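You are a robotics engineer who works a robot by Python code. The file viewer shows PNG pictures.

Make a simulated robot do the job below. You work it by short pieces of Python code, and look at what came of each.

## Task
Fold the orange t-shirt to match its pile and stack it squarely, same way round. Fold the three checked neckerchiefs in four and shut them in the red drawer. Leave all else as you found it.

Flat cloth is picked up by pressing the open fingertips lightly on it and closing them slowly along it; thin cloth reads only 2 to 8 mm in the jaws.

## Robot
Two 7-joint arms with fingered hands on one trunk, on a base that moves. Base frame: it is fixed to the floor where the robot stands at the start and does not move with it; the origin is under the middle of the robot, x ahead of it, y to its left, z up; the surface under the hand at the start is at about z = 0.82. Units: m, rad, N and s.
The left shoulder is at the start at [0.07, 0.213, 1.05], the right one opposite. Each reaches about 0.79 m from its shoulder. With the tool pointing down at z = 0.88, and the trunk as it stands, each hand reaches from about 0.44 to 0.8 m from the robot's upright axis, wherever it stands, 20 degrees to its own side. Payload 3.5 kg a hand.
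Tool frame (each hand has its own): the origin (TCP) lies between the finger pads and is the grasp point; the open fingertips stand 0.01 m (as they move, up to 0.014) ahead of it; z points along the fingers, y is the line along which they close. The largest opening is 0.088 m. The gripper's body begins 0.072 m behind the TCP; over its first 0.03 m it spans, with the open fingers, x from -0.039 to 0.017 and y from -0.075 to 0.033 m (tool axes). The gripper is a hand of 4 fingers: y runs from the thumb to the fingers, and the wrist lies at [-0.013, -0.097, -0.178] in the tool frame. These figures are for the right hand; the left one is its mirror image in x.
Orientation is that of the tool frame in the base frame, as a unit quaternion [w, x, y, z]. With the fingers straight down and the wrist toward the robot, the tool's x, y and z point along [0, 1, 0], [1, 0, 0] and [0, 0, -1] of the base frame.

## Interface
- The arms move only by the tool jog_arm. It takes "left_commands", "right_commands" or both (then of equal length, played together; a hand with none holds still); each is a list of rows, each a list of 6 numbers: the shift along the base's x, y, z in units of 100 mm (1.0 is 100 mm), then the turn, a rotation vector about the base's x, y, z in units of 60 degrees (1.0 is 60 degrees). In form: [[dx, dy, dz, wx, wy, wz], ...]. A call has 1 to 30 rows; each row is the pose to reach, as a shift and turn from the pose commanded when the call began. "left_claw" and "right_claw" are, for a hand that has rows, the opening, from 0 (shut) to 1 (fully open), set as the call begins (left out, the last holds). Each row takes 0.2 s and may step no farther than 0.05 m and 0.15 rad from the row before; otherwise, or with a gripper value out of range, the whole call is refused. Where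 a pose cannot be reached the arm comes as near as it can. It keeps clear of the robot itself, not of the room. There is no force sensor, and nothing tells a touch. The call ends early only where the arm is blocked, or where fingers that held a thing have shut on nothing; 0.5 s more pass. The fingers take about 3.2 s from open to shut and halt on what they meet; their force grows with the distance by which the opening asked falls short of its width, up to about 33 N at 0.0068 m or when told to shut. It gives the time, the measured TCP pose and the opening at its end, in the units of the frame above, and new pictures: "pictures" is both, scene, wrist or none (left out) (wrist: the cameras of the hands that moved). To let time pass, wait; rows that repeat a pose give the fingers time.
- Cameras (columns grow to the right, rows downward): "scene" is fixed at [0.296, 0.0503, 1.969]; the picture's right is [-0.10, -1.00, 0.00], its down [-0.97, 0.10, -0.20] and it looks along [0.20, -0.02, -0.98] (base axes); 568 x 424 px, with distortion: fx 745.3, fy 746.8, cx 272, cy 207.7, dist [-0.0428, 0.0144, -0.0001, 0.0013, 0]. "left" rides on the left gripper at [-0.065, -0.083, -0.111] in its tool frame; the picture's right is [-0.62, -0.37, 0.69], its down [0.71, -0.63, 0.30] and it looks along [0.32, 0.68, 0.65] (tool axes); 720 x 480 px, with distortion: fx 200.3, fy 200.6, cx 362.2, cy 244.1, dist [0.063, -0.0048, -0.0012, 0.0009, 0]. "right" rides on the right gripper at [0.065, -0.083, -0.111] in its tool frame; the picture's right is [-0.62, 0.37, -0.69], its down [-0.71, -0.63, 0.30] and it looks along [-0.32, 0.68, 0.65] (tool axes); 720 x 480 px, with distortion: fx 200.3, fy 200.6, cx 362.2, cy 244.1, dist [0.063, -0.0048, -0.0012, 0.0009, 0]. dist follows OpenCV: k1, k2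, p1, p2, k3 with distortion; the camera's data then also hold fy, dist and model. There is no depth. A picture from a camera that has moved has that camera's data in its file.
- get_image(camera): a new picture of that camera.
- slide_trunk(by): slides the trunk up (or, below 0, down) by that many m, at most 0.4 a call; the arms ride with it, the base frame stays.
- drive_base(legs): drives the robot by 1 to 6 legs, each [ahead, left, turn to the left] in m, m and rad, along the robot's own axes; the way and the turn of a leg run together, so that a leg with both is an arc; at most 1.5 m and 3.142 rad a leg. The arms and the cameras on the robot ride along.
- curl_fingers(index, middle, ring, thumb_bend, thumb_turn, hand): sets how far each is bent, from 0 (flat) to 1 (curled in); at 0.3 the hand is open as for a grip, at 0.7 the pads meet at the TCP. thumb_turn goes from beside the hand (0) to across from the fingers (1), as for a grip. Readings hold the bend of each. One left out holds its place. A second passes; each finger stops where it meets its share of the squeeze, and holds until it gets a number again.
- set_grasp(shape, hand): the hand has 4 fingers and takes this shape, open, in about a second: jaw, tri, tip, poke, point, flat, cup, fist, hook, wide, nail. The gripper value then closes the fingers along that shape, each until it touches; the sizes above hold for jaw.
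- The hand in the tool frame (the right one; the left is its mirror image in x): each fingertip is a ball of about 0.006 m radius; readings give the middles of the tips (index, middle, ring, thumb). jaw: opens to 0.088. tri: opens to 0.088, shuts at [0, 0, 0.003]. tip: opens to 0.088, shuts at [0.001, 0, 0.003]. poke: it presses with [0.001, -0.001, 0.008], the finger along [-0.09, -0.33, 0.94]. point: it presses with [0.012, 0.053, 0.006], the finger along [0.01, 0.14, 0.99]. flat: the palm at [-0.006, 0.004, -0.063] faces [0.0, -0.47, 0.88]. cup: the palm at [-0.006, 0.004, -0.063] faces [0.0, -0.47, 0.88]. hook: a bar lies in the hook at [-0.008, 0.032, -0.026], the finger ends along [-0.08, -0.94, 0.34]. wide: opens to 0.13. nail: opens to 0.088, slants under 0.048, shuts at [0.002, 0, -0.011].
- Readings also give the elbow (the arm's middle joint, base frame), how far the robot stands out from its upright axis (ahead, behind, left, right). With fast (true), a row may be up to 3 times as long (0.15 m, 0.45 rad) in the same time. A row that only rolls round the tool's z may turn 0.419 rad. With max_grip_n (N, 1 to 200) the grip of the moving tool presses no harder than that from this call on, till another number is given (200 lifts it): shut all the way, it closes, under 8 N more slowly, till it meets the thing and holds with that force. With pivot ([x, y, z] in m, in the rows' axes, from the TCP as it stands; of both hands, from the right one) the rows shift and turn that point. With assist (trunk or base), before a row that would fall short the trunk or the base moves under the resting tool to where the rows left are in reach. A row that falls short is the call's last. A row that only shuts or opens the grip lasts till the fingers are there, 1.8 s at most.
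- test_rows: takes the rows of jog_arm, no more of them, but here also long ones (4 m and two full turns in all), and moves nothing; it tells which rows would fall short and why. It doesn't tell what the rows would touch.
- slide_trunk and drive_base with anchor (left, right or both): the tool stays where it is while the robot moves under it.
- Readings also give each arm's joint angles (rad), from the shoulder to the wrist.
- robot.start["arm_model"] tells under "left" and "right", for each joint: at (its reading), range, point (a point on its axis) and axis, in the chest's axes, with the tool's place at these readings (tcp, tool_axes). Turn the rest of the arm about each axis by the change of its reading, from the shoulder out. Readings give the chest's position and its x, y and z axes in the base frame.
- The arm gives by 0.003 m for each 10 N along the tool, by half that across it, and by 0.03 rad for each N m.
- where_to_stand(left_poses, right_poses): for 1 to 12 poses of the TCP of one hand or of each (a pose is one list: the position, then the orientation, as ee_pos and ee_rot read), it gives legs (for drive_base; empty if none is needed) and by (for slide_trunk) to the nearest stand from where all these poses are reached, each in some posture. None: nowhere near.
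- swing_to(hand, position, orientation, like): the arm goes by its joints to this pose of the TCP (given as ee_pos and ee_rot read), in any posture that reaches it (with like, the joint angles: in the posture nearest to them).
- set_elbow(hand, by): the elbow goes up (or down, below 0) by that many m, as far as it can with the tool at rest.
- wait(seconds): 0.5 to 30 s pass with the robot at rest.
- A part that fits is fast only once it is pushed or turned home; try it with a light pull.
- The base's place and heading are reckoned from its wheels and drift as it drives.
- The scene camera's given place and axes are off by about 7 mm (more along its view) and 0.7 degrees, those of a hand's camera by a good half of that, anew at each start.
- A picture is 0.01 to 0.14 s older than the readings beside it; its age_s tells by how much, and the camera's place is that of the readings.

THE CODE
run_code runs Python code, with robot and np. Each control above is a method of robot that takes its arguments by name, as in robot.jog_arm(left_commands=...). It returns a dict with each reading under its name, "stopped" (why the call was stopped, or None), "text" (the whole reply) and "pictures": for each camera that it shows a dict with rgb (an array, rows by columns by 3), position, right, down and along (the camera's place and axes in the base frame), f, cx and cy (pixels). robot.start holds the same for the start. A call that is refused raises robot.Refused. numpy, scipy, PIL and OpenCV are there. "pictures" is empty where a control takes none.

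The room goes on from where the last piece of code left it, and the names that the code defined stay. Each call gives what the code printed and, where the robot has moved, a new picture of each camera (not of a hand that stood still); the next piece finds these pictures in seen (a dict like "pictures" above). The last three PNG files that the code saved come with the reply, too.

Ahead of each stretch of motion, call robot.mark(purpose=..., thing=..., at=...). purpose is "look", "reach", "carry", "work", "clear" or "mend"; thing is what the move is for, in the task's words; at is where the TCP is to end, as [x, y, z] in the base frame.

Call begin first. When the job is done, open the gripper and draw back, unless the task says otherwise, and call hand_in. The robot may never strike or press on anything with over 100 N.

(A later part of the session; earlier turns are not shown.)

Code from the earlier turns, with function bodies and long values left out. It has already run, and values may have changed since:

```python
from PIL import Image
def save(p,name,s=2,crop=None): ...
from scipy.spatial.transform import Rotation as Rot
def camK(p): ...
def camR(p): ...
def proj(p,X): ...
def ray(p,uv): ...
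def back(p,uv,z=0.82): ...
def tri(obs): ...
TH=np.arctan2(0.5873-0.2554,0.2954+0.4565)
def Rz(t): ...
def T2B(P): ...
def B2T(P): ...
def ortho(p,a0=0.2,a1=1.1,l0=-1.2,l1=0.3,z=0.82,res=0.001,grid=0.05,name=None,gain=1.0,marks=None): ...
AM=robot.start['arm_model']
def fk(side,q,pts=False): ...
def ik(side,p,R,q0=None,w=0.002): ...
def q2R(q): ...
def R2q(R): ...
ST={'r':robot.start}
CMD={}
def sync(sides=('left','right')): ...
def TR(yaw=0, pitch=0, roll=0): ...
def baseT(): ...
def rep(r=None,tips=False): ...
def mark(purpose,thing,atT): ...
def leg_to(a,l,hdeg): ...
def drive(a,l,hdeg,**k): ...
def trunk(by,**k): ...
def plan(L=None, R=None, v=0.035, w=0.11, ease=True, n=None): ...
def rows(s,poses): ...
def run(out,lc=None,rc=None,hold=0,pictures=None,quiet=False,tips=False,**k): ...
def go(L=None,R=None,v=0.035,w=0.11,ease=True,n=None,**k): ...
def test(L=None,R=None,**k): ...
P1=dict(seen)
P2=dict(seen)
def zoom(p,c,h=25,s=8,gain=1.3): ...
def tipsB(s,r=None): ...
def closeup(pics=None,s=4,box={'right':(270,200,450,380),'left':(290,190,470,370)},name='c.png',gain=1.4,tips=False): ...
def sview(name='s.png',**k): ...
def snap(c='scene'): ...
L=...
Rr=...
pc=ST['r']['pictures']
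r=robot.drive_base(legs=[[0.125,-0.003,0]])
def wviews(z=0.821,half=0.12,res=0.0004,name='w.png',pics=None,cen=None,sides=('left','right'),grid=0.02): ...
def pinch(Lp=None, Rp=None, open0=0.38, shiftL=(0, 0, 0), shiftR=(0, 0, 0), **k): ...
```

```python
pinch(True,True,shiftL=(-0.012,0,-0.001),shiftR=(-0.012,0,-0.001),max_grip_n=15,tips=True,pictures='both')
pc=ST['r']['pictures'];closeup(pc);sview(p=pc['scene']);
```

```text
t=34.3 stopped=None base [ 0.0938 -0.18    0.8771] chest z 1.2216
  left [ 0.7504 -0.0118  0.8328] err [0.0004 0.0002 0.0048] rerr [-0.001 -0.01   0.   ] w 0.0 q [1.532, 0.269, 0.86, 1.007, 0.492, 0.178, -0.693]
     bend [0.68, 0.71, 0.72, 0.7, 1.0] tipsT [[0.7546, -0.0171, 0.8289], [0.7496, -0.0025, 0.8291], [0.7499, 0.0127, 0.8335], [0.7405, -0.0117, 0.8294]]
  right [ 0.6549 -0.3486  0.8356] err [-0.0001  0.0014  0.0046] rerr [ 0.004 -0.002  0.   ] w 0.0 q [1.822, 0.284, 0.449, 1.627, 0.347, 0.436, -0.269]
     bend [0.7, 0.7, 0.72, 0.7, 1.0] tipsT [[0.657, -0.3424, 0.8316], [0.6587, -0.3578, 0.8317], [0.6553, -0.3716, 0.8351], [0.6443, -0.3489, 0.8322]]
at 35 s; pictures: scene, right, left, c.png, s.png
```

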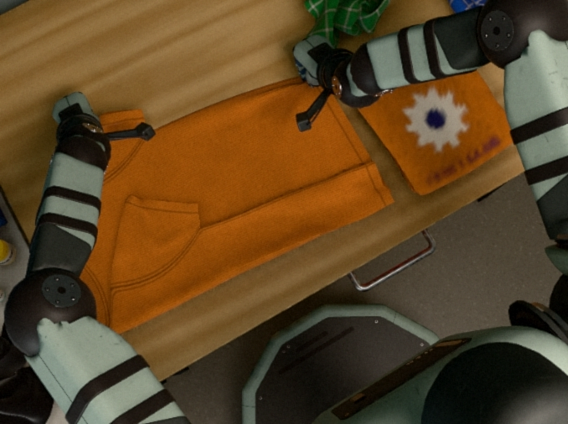

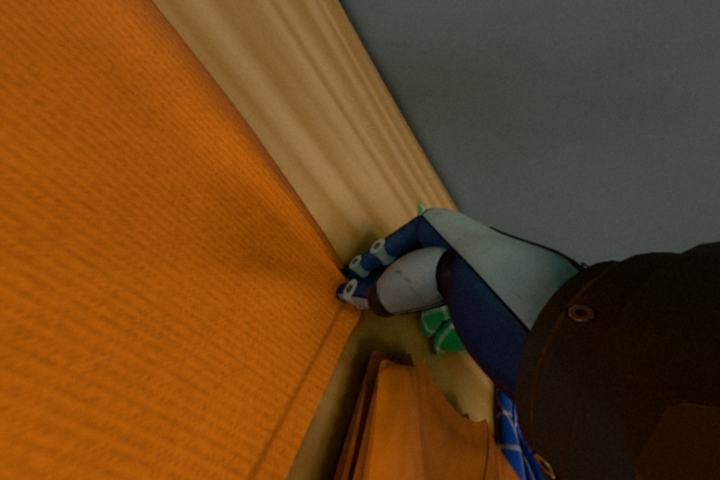

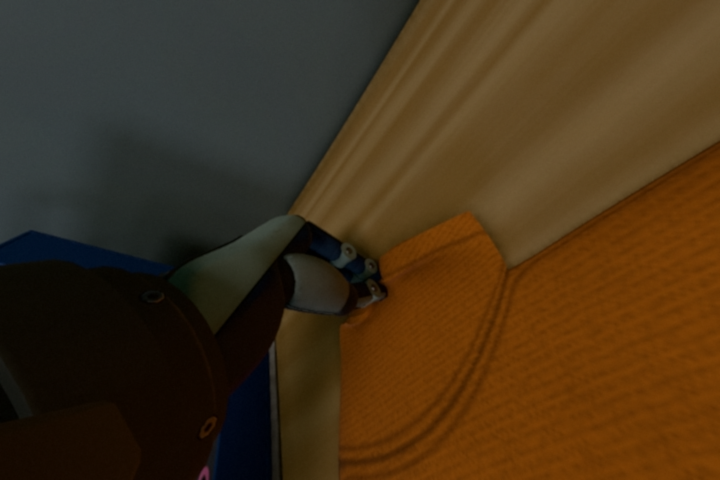

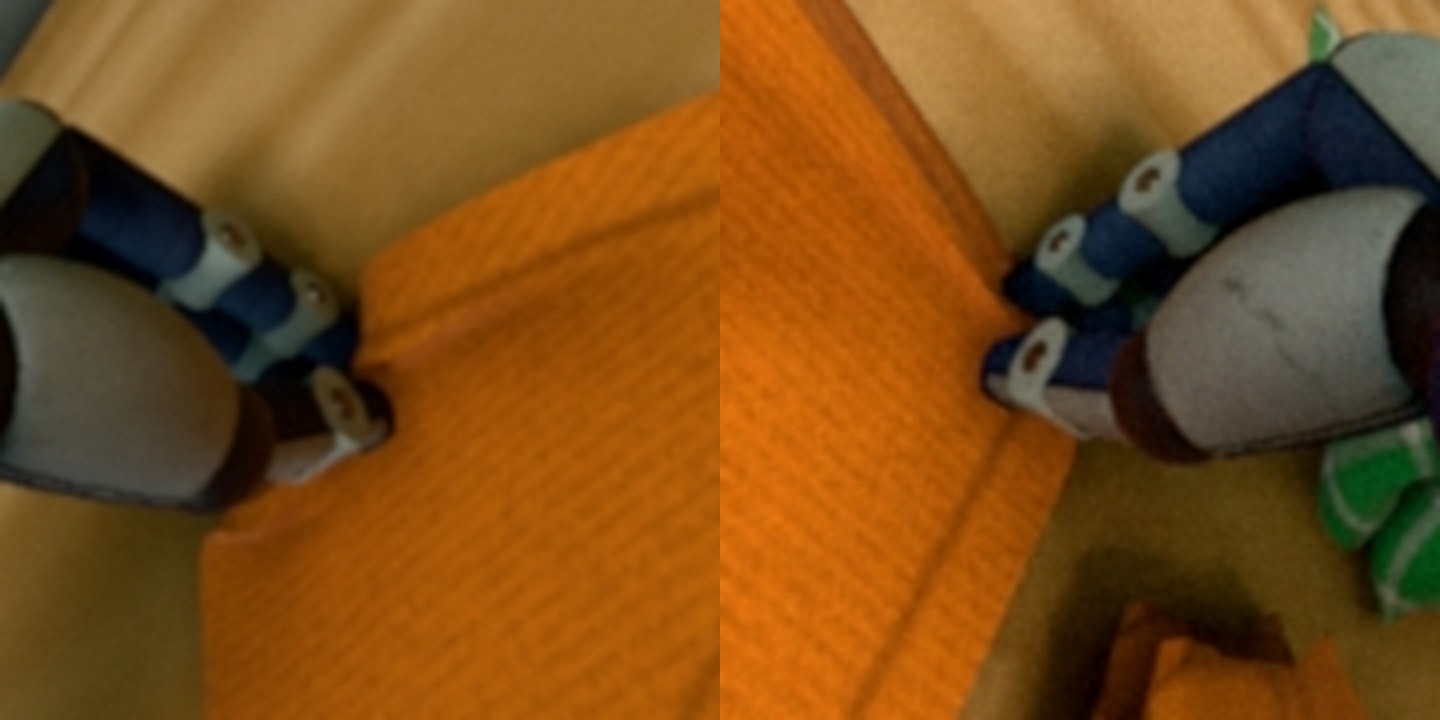

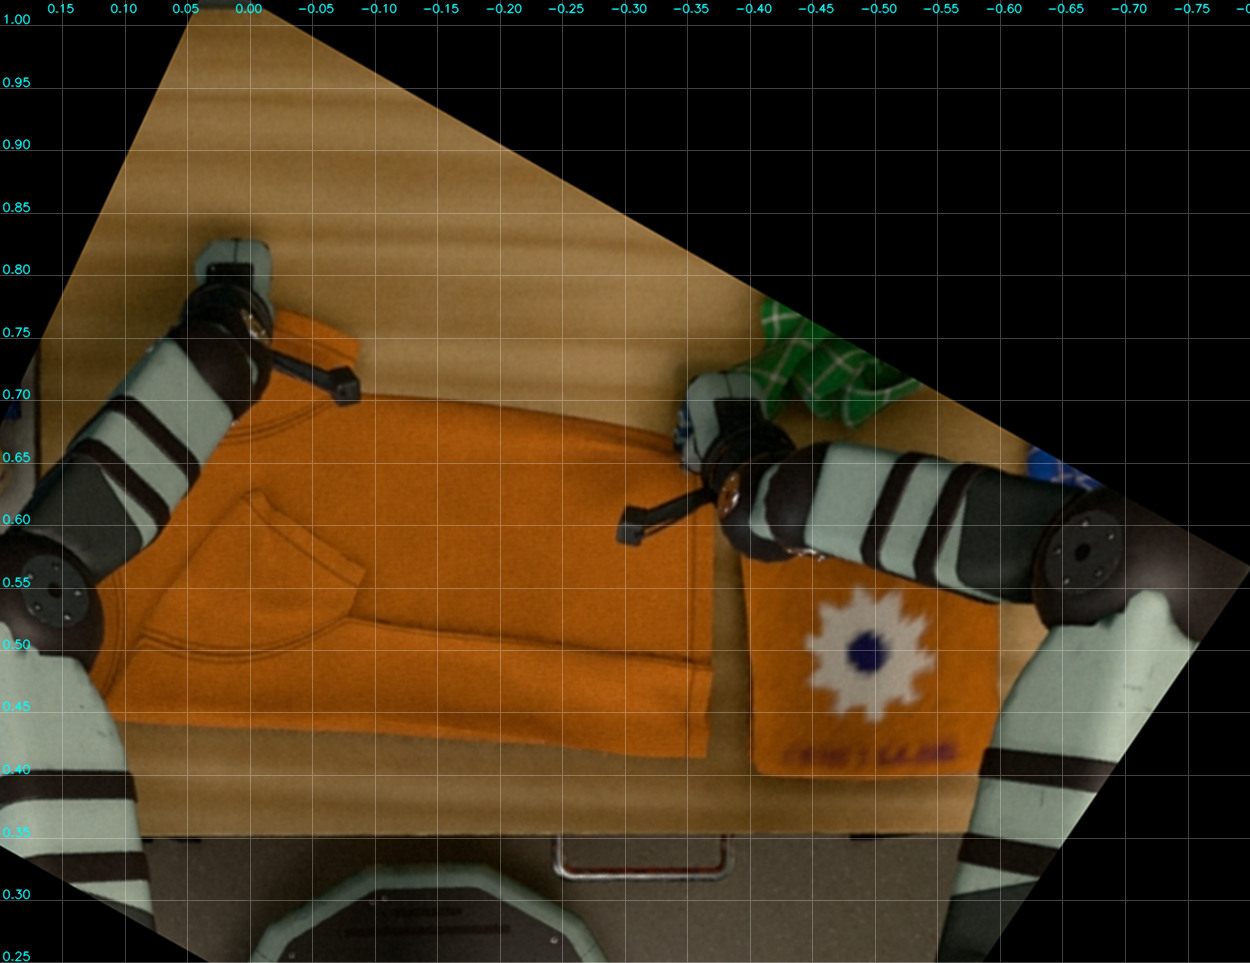

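```python
L=[([0.715,-0.011,0.895],TR(0,5)),([0.645,-0.009,0.935],TR(0,15)),([0.585,-0.008,0.91],TR(0,25)),([0.548,-0.007,0.862],TR(0,35))]
Rr=[([0.640,-0.348,0.866],TR(0,5)),([0.615,-0.347,0.88],TR(0,15)),([0.592,-0.347,0.872],TR(0,25)),([0.578,-0.346,0.855],TR(0,35))]
r=test(L,Rr,v=0.025)
if 'every row' in r['text']:
    mark('work','orange t-shirt',[0.548,-0.007,0.862])
    go(L,Rr,v=0.025,tips=True,pictures='both')
    pc=ST['r']['pictures'];closeup(pc);sview(p=pc['scene']);
```

```text
14 rows: every row is in reach
left fingertips at the last pose, as now bent (base frame): [[0.509, 0.209, 0.86], [0.5, 0.224, 0.858], [0.494, 0.235, 0.862], [0.499, 0.213, 0.855]]
right fingertips at the last pose, as now bent (base frame): [[0.669, -0.077, 0.854], [0.675, -0.091, 0.854], [0.676, -0.104, 0.854], [0.662, -0.086, 0.847]]
t=38.3 stopped=None base [ 0.0938 -0.18    0.8771] chest z 1.2223
  left [ 0.5469 -0.0068  0.8631] err [-0.0011  0.0002  0.0011] rerr [-0.003 -0.001 -0.004] w 0.0 q [1.689, -0.131, -0.103, 2.108, -0.51, 1.684, -0.361]
     bend [0.7, 0.72, 0.72, 0.7, 1.0] tipsT [[0.5506, -0.0138, 0.862], [0.5478, 0.0031, 0.8595], [0.5462, 0.0164, 0.8625], [0.5432, -0.0067, 0.8572]]
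  right [ 0.5774 -0.3462  0.8549] err [-0.0006 -0.0002 -0.0001] rerr [-0.002 -0.001  0.001] w 0.0 q [1.684, 0.115, 0.204, 2.028, 0.106, 1.597, -0.124]
     bend [0.69, 0.71, 0.72, 0.7, 1.0] tipsT [[0.5823, -0.3404, 0.8535], [0.5803, -0.3562, 0.8537], [0.5764, -0.3691, 0.8542], [0.5712, -0.3466, 0.8469]]
at 38 s; pictures: scene, right, left, c.png, s.png
```

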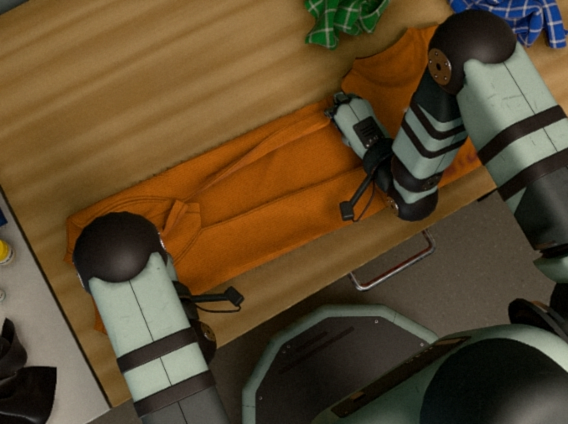

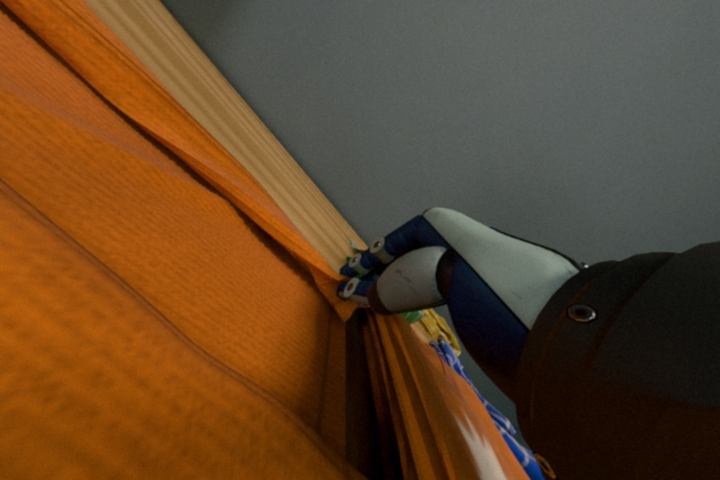

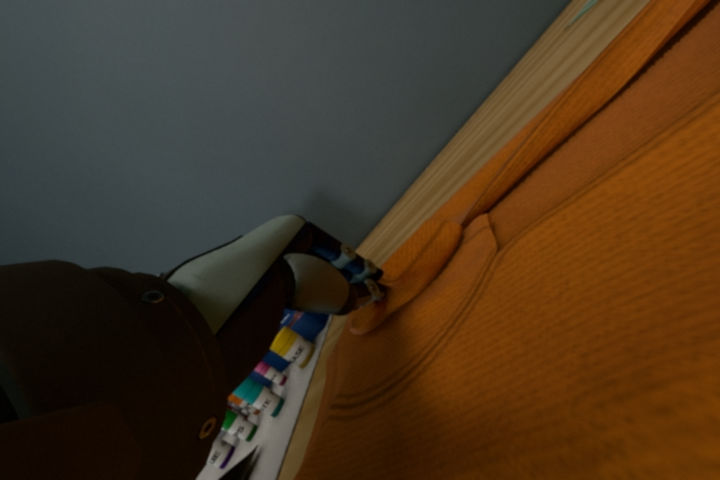

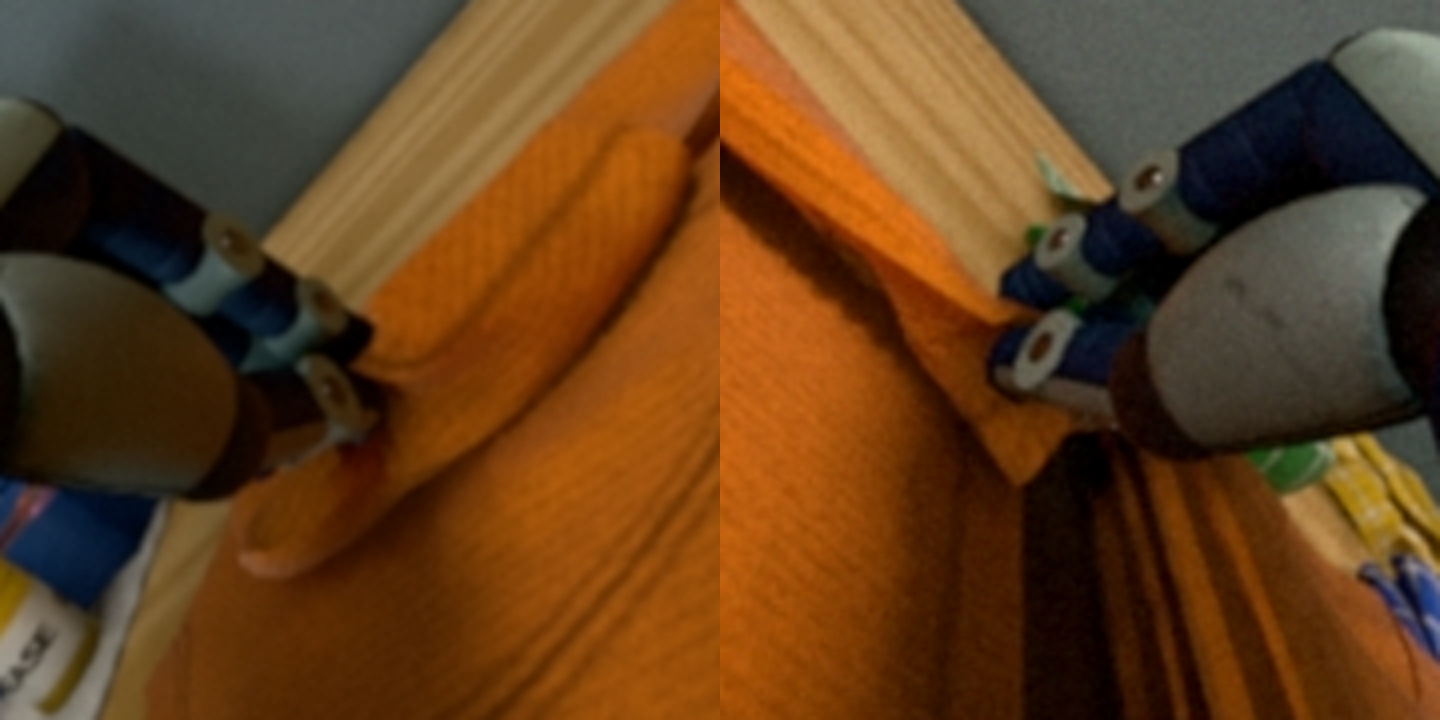

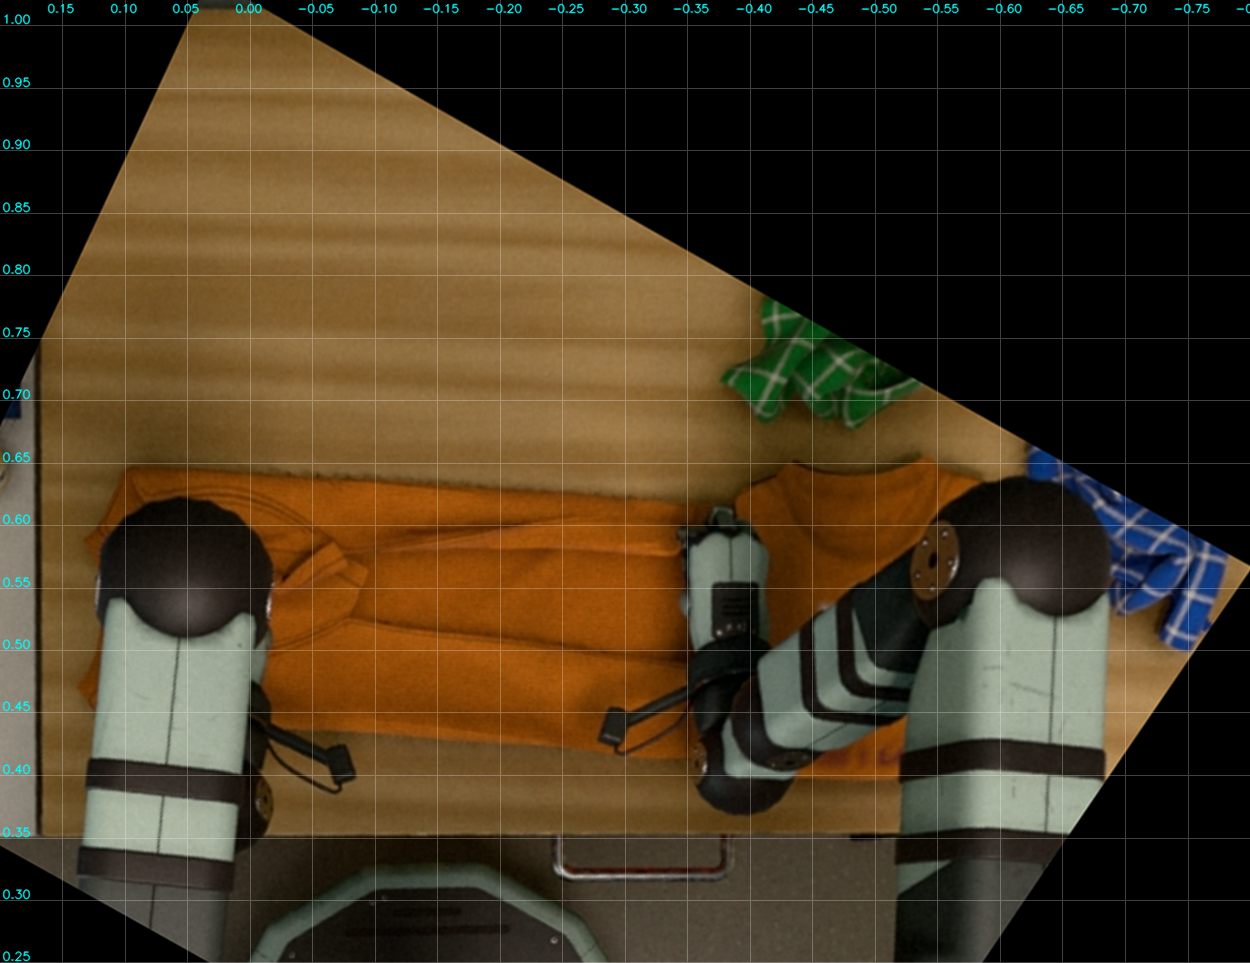

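```python
go([([0.530,-0.007,0.860],TR(0,32))],[([0.565,-0.346,0.853],TR(0,32))],n=3,quiet=True)
mark('clear','orange t-shirt',[0.512,-0.007,0.86])
go([([0.514,-0.007,0.859],TR(0,20))],[([0.545,-0.346,0.856],TR(0,20))],n=8,ease=False,lc=0.5,rc=0.5,tips=True,pictures='both')
pc=ST['r']['pictures'];closeup(pc);sview(p=pc['scene']);wviews(z=0.835,pics=pc)
```

```text
t=41.9 stopped=None base [ 0.0938 -0.18    0.8771] chest z 1.2222
  left [ 0.5138 -0.0073  0.86  ] err [-0.0002 -0.0003  0.001 ] rerr [-0.003 -0.001  0.003] w 0.043 q [1.799, 0.141, 0.058, 2.248, -0.49, 1.421, -0.634]
     bend [0.5, 0.5, 0.5, 0.51, 1.0] tipsT [[0.5412, -0.0121, 0.8668], [0.5403, 0.0013, 0.8673], [0.5398, 0.0157, 0.87], [0.4886, -0.0078, 0.8475]]
  right [ 0.5451 -0.3463  0.8559] err [ 0.0001 -0.0003 -0.0001] rerr [ 0.002  0.    -0.   ] w 0.0428 q [1.787, 0.318, 0.339, 2.175, 0.176, 1.339, -0.278]
     bend [0.5, 0.5, 0.5, 0.51, 1.0] tipsT [[0.5719, -0.3416, 0.8632], [0.5733, -0.3549, 0.8613], [0.5721, -0.3695, 0.8656], [0.5184, -0.3465, 0.8432]]
at 42 s; pictures: scene, right, left, c.png, s.png, w.png
```

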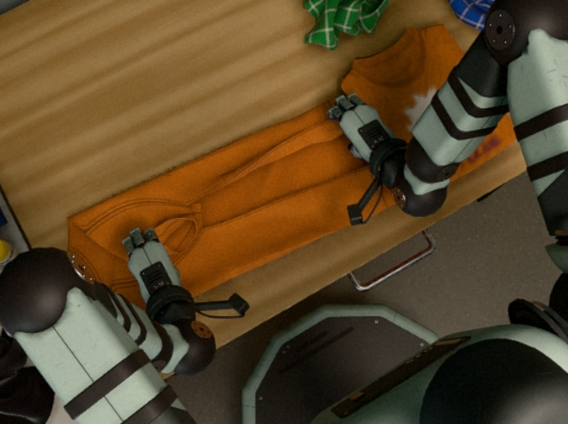

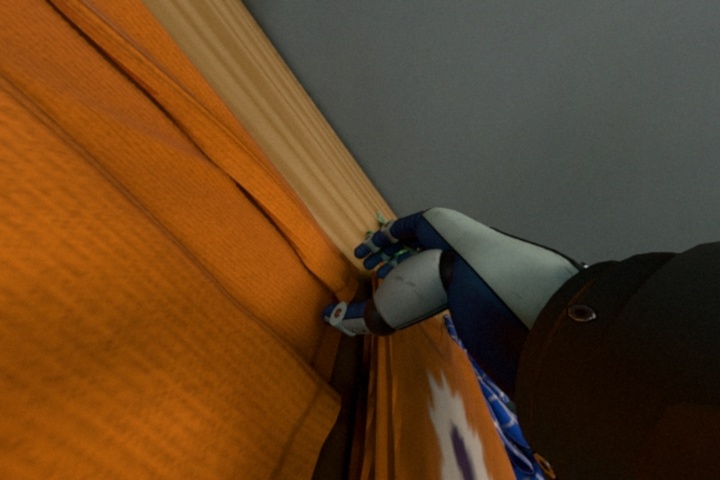

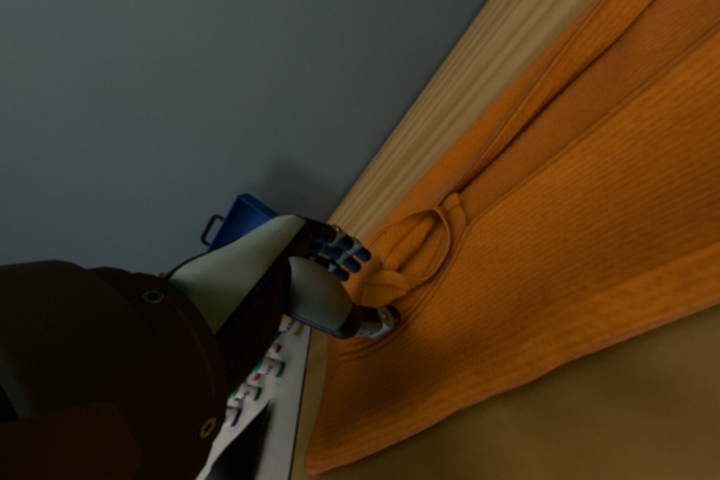

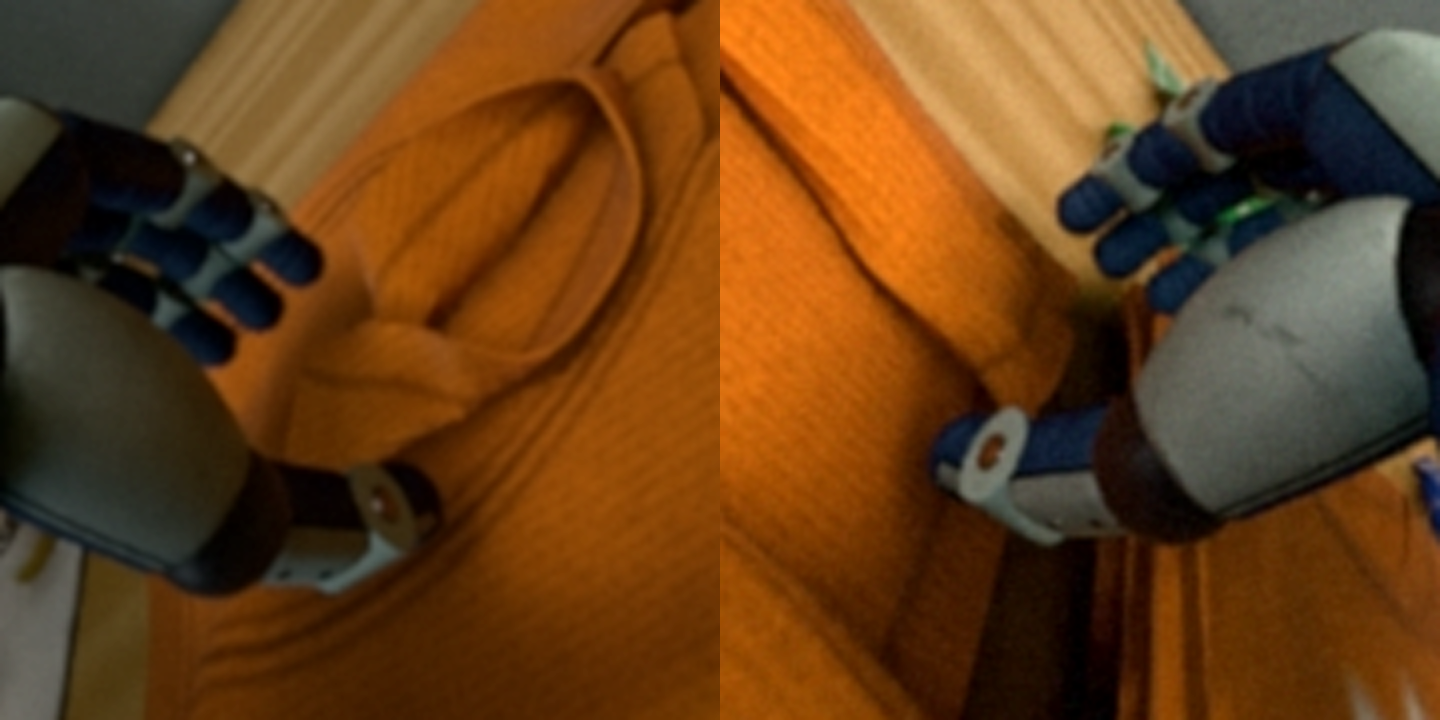

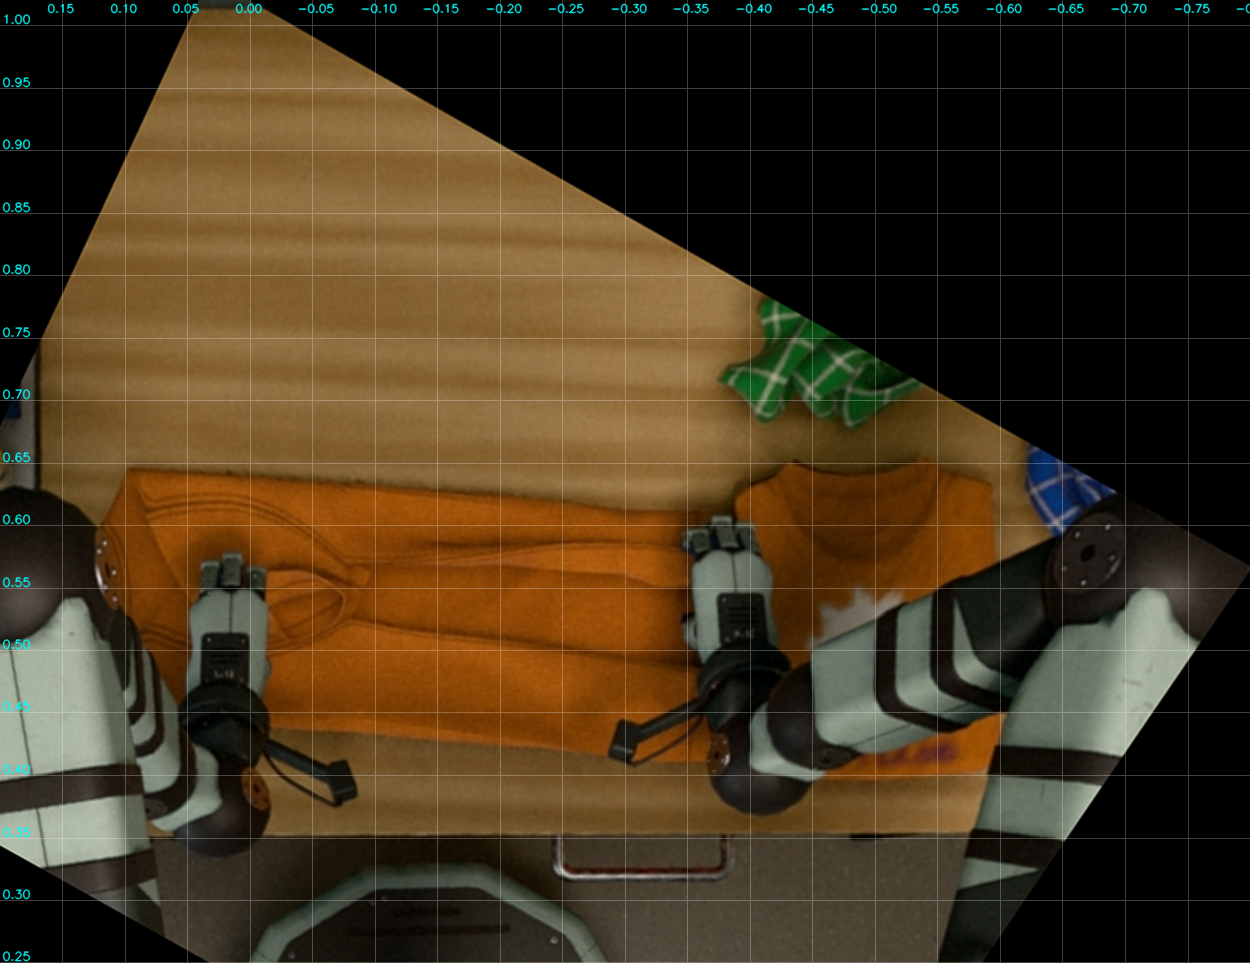

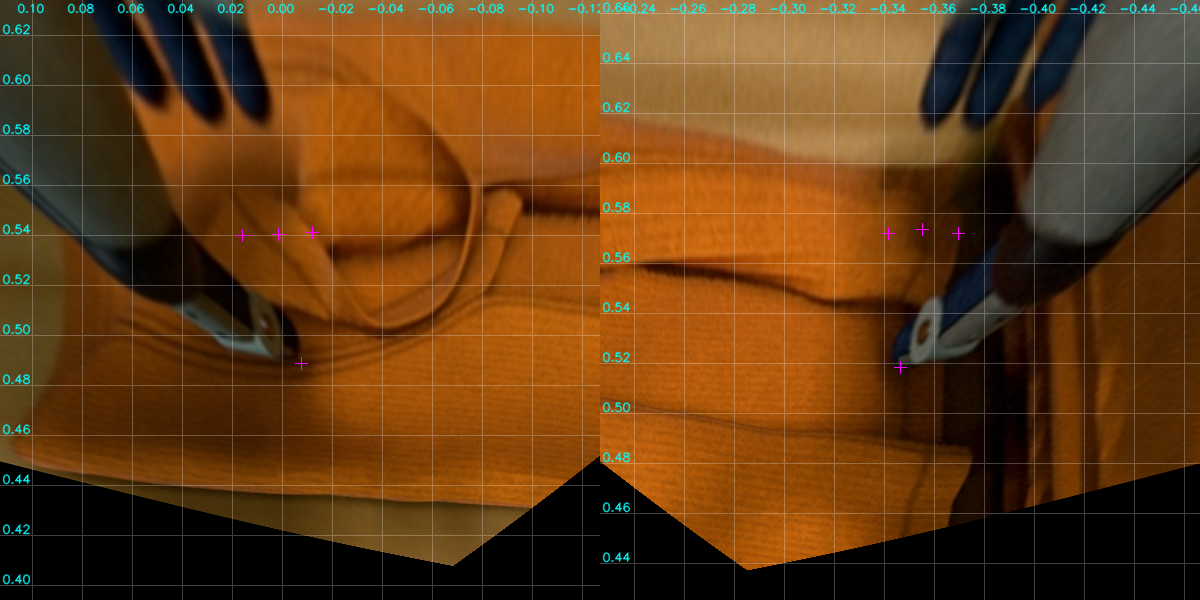

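```python
mark('work','orange t-shirt',[0.43,-0.015,0.88])
L=[([0.548,-0.018,0.862],TR(0,-3)),([0.550,-0.022,0.851],TR(0,-12)),([0.50,-0.018,0.851],None),([0.432,-0.010,0.850],None),([0.425,-0.010,0.89],TR(0,-8))]
Rr=[([0.568,-0.325,0.860],TR(0,-3)),([0.570,-0.318,0.848],TR(0,-12)),([0.535,-0.318,0.847],None),([0.495,-0.318,0.847],None),([0.485,-0.32,0.89],TR(0,-8))]
go(L,Rr,v=0.022,tips=True,pictures='both')
pc=ST['r']['pictures'];sview(p=pc['scene']);wviews(z=0.832,pics=pc,half=0.15,res=0.0005)
```

```text
t=45.6 stopped=None base [ 0.0938 -0.18    0.8771] chest z 1.222
  left [ 0.4249 -0.0095  0.8902] err [-0.0001  0.0005  0.0002] rerr [-0.     0.004  0.001] w 0.043 q [1.691, 0.644, 1.016, 2.494, 1.311, 0.813, 0.243]
     bend [0.5, 0.5, 0.5, 0.51, 1.0] tipsT [[0.4521, -0.0143, 0.8832], [0.4517, -0.0009, 0.8841], [0.4525, 0.0135, 0.8867], [0.3967, -0.0099, 0.8911]]
  right [ 0.4845 -0.3201  0.8898] err [-0.0005 -0.0001 -0.0002] rerr [0.003 0.003 0.001] w 0.0447 q [1.782, 0.548, 0.963, 2.285, 1.122, 0.675, 0.103]
     bend [0.5, 0.5, 0.5, 0.51, 1.0] tipsT [[0.5116, -0.3154, 0.8836], [0.5113, -0.33, 0.8832], [0.5129, -0.3433, 0.8856], [0.455, -0.3203, 0.8912]]
at 46 s; pictures: scene, right, left, s.png, w.png
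```

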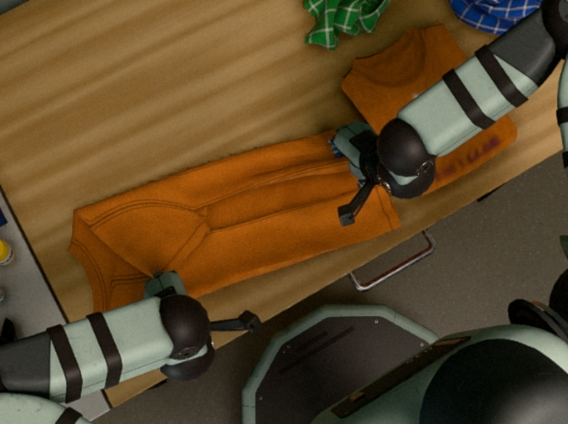

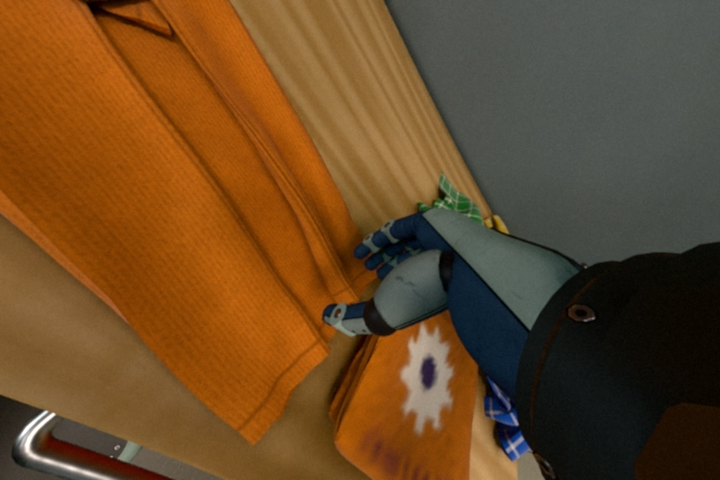

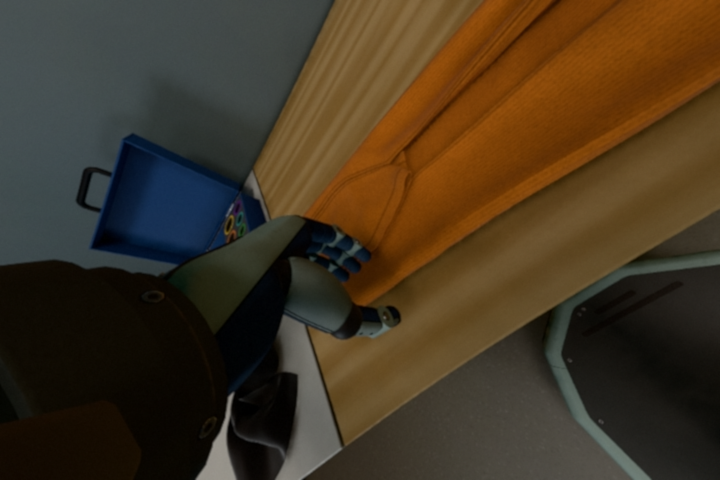

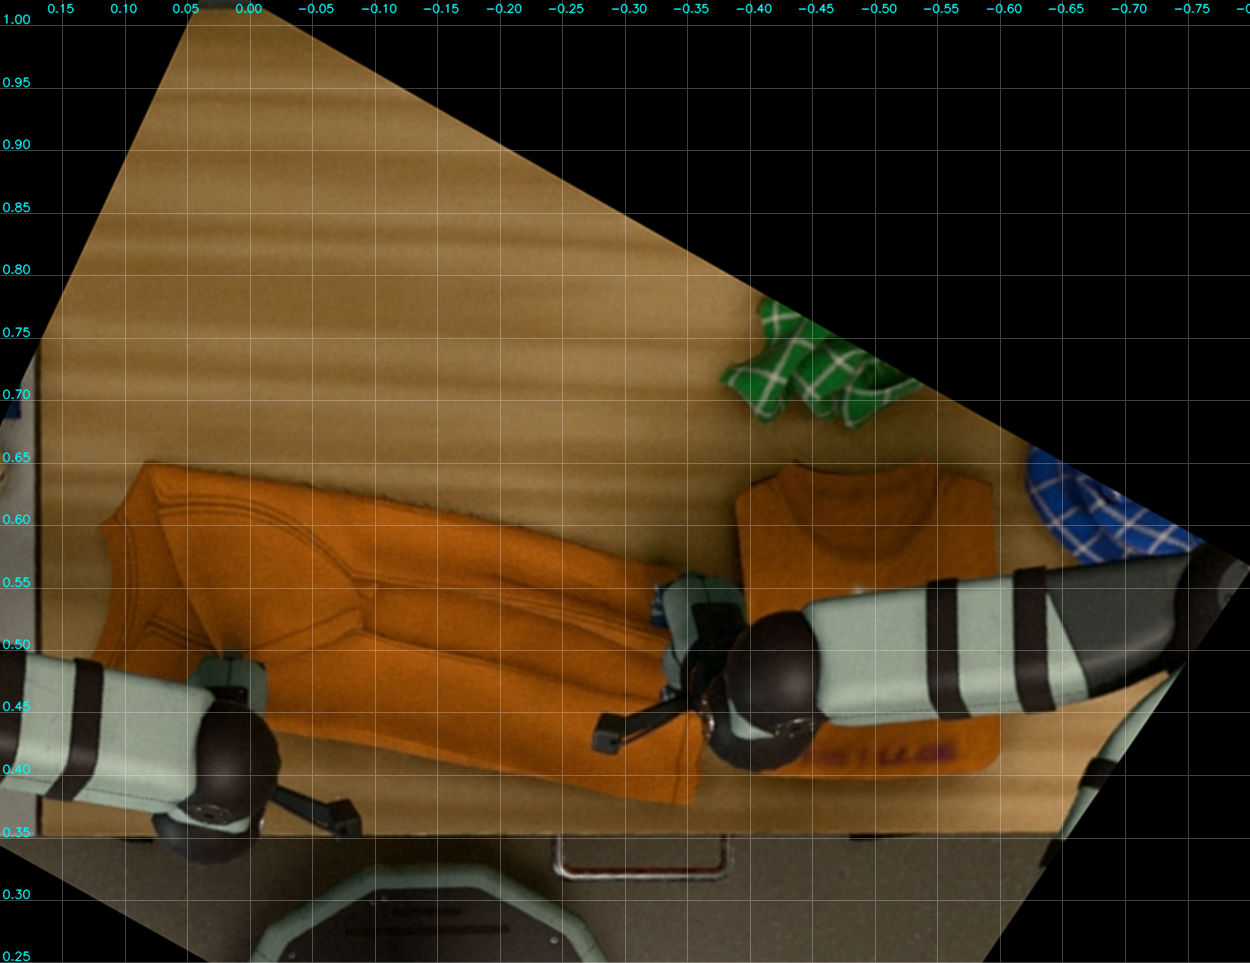

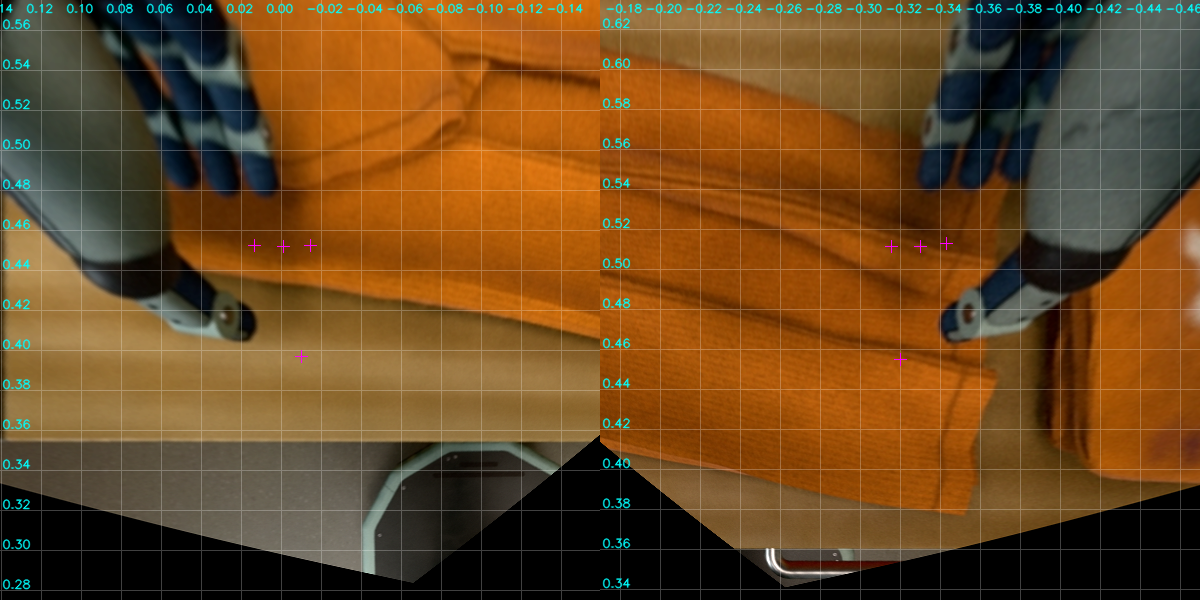

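```python
def chain(side,poses,base,zc,q0=None):
    # poses: (posT,R base); base=(a,l,hdeg); returns worst error, least joint margin, joints
    Rb=Rz(TH+np.radians(base[2])); o=T2B([base[0],base[1],zc]); q=np.array(q0 if q0 is not None else ST['r'][side+'_joint angles'])
    lo,hi=np.array(AM[side]['range']).T; E=[];Q=[]
    for p,Rm in poses:
        q,e=ik(side,Rb.T@(T2B(p)-o),Rb.T@Rm,q); E.append(e);Q.append(q)
    Q=np.array(Q); return max(E),np.minimum(Q-lo,hi-Q).min(),Q
def emul(base,L=None,R=None,dz=0.0,show=True):
    # test rows as if the base stood at base=(a,l,hdeg)
    b=baseT(); Rr=Rz(np.radians(b[2]-base[2])); kw={}
    for s,x in (('left',L),('right',R)):
        if x is None: continue
        ps=[(T2B(Rr@(np.array(p)-[base[0],base[1],dz])+[b[0],b[1],0]),Rr@Rm) for p,Rm in x]
        kw[s+'_commands']=rows(s,ps)
    r=robot.test_rows(**kw)
    t='\n'.join(l for l in r['text'].split('\n') if 'fingertips at the last' not in l)
    if show: print(base,t)
    return t
u=np.array([np.sin(np.radians(10.5)),np.cos(np.radians(10.5)),0]); wv=np.array([u[1],-u[0],0]); Z=np.array([0,0,1.])
HF=np.array([0.560,-0.380,0]);HN=np.array([0.377,-0.354,0])
gL=HF+0.024*u-0.022*wv; gR=HN+0.022*u+0.022*wv
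def foldposes(yl=(-95,-100,-105),yr=(-55,-55,-55)):
    L=[(gL+0.90*Z,TR(yl[0])),(gL+0.835*Z,TR(yl[0])),(gL+0.1*u+0.98*Z,TR(yl[0],5)),(gL+0.23*u+1.04*Z,TR(yl[1],10)),(gL+0.37*u+0.96*Z,TR(yl[1],20)),(gL+0.445*u+0.865*Z,TR(yl[2],30)),(gL+0.44*u+0.84*Z,TR(-140,0))]
    R=[(gR+0.90*Z,TR(yr[0])),(gR+0.835*Z,TR(yr[0])),(gR+0.1*u+0.98*Z,TR(yr[0],5)),(gR+0.23*u+1.04*Z,TR(yr[1],10)),(gR+0.37*u+0.96*Z,TR(yr[1],20)),(gR+0.445*u+0.865*Z,TR(yr[2],30)),(gR+0.44*u+0.84*Z,TR(-50,0))]
    return L,R
L,Rr=foldposes()
for base in [(0.10,0.10,-55),(0.10,0.15,-55),(0.10,0.10,-45),(0.10,0.03,-45),(0.10,0.15,-45),(0.10,0.05,-35),(0.1,0.2,-60)]:
    a=chain('left',L,base,1.22);b=chain('right',Rr,base,1.22)
    print(base,np.round([a[0],a[1],b[0],b[1]],3)); emul(base,L,Rr)
```

```text
(0.1, 0.1, -55) [0.    0.168 0.106 0.02 ]
(0.1, 0.1, -55) right hand would fall short: row 4, 5, 6, 7 (row 4: the arm would meet the robot's body; short by 0.084 m and 0.052 rad; no clear posture reaches the last pose from here; it does with the base 0.0 m ahead and 0.2 to the left; with assist the robot looks for a place from which the rows are in reach)
(0.1, 0.15, -55) [0.    0.42  0.077 0.02 ]
(0.1, 0.15, -55) right hand would fall short: row 4, 5, 6, 7 (row 4: the arm would meet the robot's body; short by 0.036 m and 0.017 rad; no clear posture reaches the last pose from here; it does with the base 0.0 m ahead and 0.2 to the left; with assist the robot looks for a place from which the rows are in reach)
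(0.1, 0.1, -45) [0.    0.379 0.111 0.02 ]
(0.1, 0.1, -45) right hand would fall short: row 4, 5, 6, 7 (row 4: the arm would meet the robot's body; short by 0.045 m and 0.035 rad; no clear posture reaches the last pose from here; it does with the base 0.0 m ahead and 0.2 to the left; with assist the robot looks for a place from which the rows are in reach)
(0.1, 0.03, -45) [0.    0.247 0.124 0.02 ]
(0.1, 0.03, -45) right hand would fall short: row 4, 5, 6, 7 (row 4: the arm would meet the robot's body; short by 0.119 m and 0.07 rad; no clear posture reaches the last pose from here; it does with the base -0.212 m ahead and 0.212 to the left and the trunk moved by -0.3; with assist the robot looks for a place from which the rows are in reach)
(0.1, 0.15, -45) [0.085 0.02  0.087 0.02 ]
(0.1, 0.15, -45) left hand would fall short: row 2 (row 2: the arm is stretched; short by 0.055 m and 0.0 rad; another posture of the arm reaches the last pose; with assist the robot looks for a place from which the rows are in reach)
right hand would fall short: row 5, 6, 7 (row 5: the arm would meet the robot's body; short by 0.161 m and 0.192 rad; no clear posture reaches the last pose from here; it does with the base 0.0 m ahead and 0.1 to the left; with assist the robot looks for a place from which the rows are in reach)
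(0.1, 0.05, -35) [0.    0.277 0.121 0.02 ]
(0.1, 0.05, -35) right hand would fall short: row 4, 5, 6, 7 (row 4: the arm would meet the robot's body; short by 0.072 m and 0.052 rad; no clear posture reaches the last pose from here; it does with the base 0.0 m ahead and 0.2 to the left and the trunk moved by -0.3; with assist the robot looks for a place from which the rows are in reach)
(0.1, 0.2, -60) [0.119 0.02  0.063 0.02 ]
(0.1, 0.2, -60) left hand would fall short: row 2 (row 2: the arm is stretched; short by 0.012 m and 0.0 rad; another posture of the arm reaches the last pose; with assist the robot looks for a place from which the rows are in reach)
right hand would fall short: row 5, 6, 7 (row 5: the arm would meet the robot's body; short by 0.16 m and 0.157 rad; no clear posture reaches the last pose from here; it does with the base 0.0 m ahead and 0.1 to the left; with assist the robot looks for a place from which the rows are in reach)
at 46 s; pictures: scene
```

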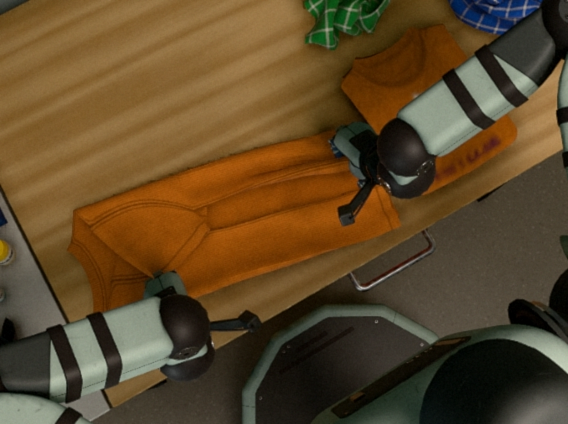

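```python
def tilt(Rm,axisT,deg): return Rot.from_rotvec(T2B(axisT)*np.radians(deg)).as_matrix()@Rm
# tilting about +wv by a negative angle leans the fingers toward the hem (-u)
print(B2T(tilt(TR(0),wv,-30)[:,2]))
for hd in (-15,-25,-35):
  for yr in (30,0):
    A=(0.08,-0.345+0.39*np.tan(np.radians(-hd))+0.06,hd)
    L=[(gL+0.90*Z,TR(-100)),(gL+0.835*Z,TR(-100)),(gL+0.09*u+0.99*Z,tilt(TR(-100),wv,-10))]
    Rr=[(gR+0.90*Z,TR(yr)),(gR+0.835*Z,TR(yr)),(gR+0.09*u+0.99*Z,tilt(TR(yr),wv,-10))]
    print('yr',yr); emul(A,L,Rr)
    Bs=(0.08+0.03,A[1]+0.29,hd)
    L=[(gL+0.37*u+0.99*Z,tilt(TR(-100),wv,-10)),(gL+0.445*u+0.865*Z,tilt(TR(-100),wv,-30)),(gL+0.44*u+0.84*Z,tilt(TR(-110),wv,-10))]
    Rr=[(gR+0.37*u+0.99*Z,tilt(TR(yr),wv,-10)),(gR+0.445*u+0.865*Z,tilt(TR(yr),wv,-30)),(gR+0.44*u+0.84*Z,tilt(TR(-20),wv,-10))]
    emul(Bs,L,Rr)
```

```text
[-0.0911 -0.4916 -0.866 ]
yr 30
(0.08, np.float64(-0.18049981495186213), -15) every row is in reach
(0.11, np.float64(0.10950018504813785), -15) right hand would fall short: row 3 (row 3: joint 2, 5 at its end (1 is at the shoulder); short by 0.014 m and 0.541 rad; the last pose is in reach with the trunk moved by 0.05 m; with assist the robot looks for a place from which the rows are in reach)
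yr 0
(0.08, np.float64(-0.18049981495186213), -15) every row is in reach
(0.11, np.float64(0.10950018504813785), -15) right hand would fall short: row 2, 3 (row 2: the arm would meet the robot's body; short by 0.085 m and 0.209 rad; the last pose is in reach with the trunk moved by 0.05 m; with assist the robot looks for a place from which the rows are in reach)
yr 30
(0.08, np.float64(-0.10314001331955053), -25) every row is in reach
(0.11, np.float64(0.18685998668044945), -25) right hand would fall short: row 3 (row 3: joint 2, 5 at its end (1 is at the shoulder); short by 0.002 m and 0.052 rad; the last pose is in reach with the trunk moved by -0.3 m; with assist the robot looks for a place from which the rows are in reach)
yr 0
(0.08, np.float64(-0.10314001331955053), -25) every row is in reach
(0.11, np.float64(0.18685998668044945), -25) right hand would fall short: row 2, 3 (row 2: the arm would meet the robot's body; short by 0.058 m and 0.14 rad; the last pose is in reach with the trunk moved by -0.3 m; with assist the robot looks for a place from which the rows are in reach)
yr 30
(0.08, np.float64(-0.011919060098213197), -35) every row is in reach
(0.11, np.float64(0.2780809399017868), -35) every row is in reach
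yr 0
(0.08, np.float64(-0.011919060098213197), -35) every row is in reach
(0.11, np.float64(0.2780809399017868), -35) every row is in reach
at 46 s; pictures: scene
```

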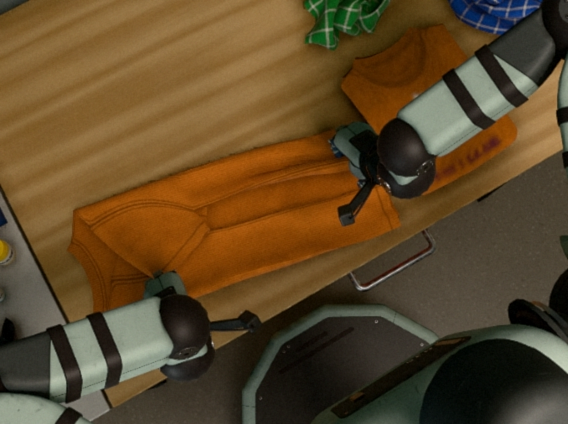

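```python
for a,b in (((245,146),(162,146)),((195,240),(122,246)),((320,191),(255,195))):
    X,e=tri([(P1['left'],a),(P2['left'],b)]); print('lid',B2T(X),e)
mark('reach','orange t-shirt',gL+0.89*Z)
drive(0.06,-0.005,-35)
L=[(np.array([0.52,-0.22,0.92]),TR(-70)),(gL+0.885*Z,TR(-100))]
Rr=[(np.array([0.36,-0.345,0.905]),TR(0)),(gR+0.885*Z,TR(30))]
r=test(L,Rr)
if 'every row' in r['text']:
    go(L,Rr,lc=0.33,rc=0.38,pictures='both')
    pc=ST['r']['pictures'];sview(p=pc['scene']);wviews(z=0.825,pics=pc,half=0.14,res=0.0004,cen={'left':[0.48,-0.33],'right':[0.48,-0.33]})
```

```text
lid [0.8912 0.1688 1.0286] [0.0008 0.0008]
lid [0.8882 0.4397 1.0319] [0. 0.]
lid [0.8281 0.1521 0.8722] [0.0023 0.0023]
t=47.6 stopped=None base [  0.0554  -0.0032 -36.0214] chest z 1.222
  left [ 0.4277 -0.0694  0.8907] err [0. 0. 0.] rerr [0. 0. 0.] w 0.043 q [1.691, 0.644, 1.018, 2.492, 1.309, 0.81, 0.239]
  right [ 0.2874 -0.3525  0.8905] err [0. 0. 0.] rerr [0. 0. 0.] w 0.0447 q [1.782, 0.541, 0.962, 2.281, 1.126, 0.681, 0.11]
13 rows: every row is in reach
left fingertips at the last pose, as now bent (base frame): [[0.641, -0.133, 0.882], [0.654, -0.13, 0.882], [0.668, -0.126, 0.885], [0.632, -0.077, 0.882]]
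right fingertips at the last pose, as now bent (base frame): [[0.517, -0.12, 0.881], [0.529, -0.129, 0.881], [0.54, -0.136, 0.884], [0.487, -0.169, 0.881]]
t=50.6 stopped=None base [  0.0554  -0.0033 -36.0214] chest z 1.2213
  left [ 0.5423 -0.3535  0.8851] err [-0.0004 -0.0011  0.0001] rerr [ 0.004  0.001 -0.003] w 0.0307 q [1.571, 0.23, 1.08, 1.091, 0.464, -0.295, -1.6]
  right [ 0.4024 -0.3375  0.884 ] err [-0.0003 -0.0012 -0.001 ] rerr [ 0.004  0.007 -0.001] w 0.0336 q [1.693, 0.6, 0.969, 1.796, 0.386, 0.012, -1.574]
at 51 s; pictures: scene, right, left, s.png, w.png
```

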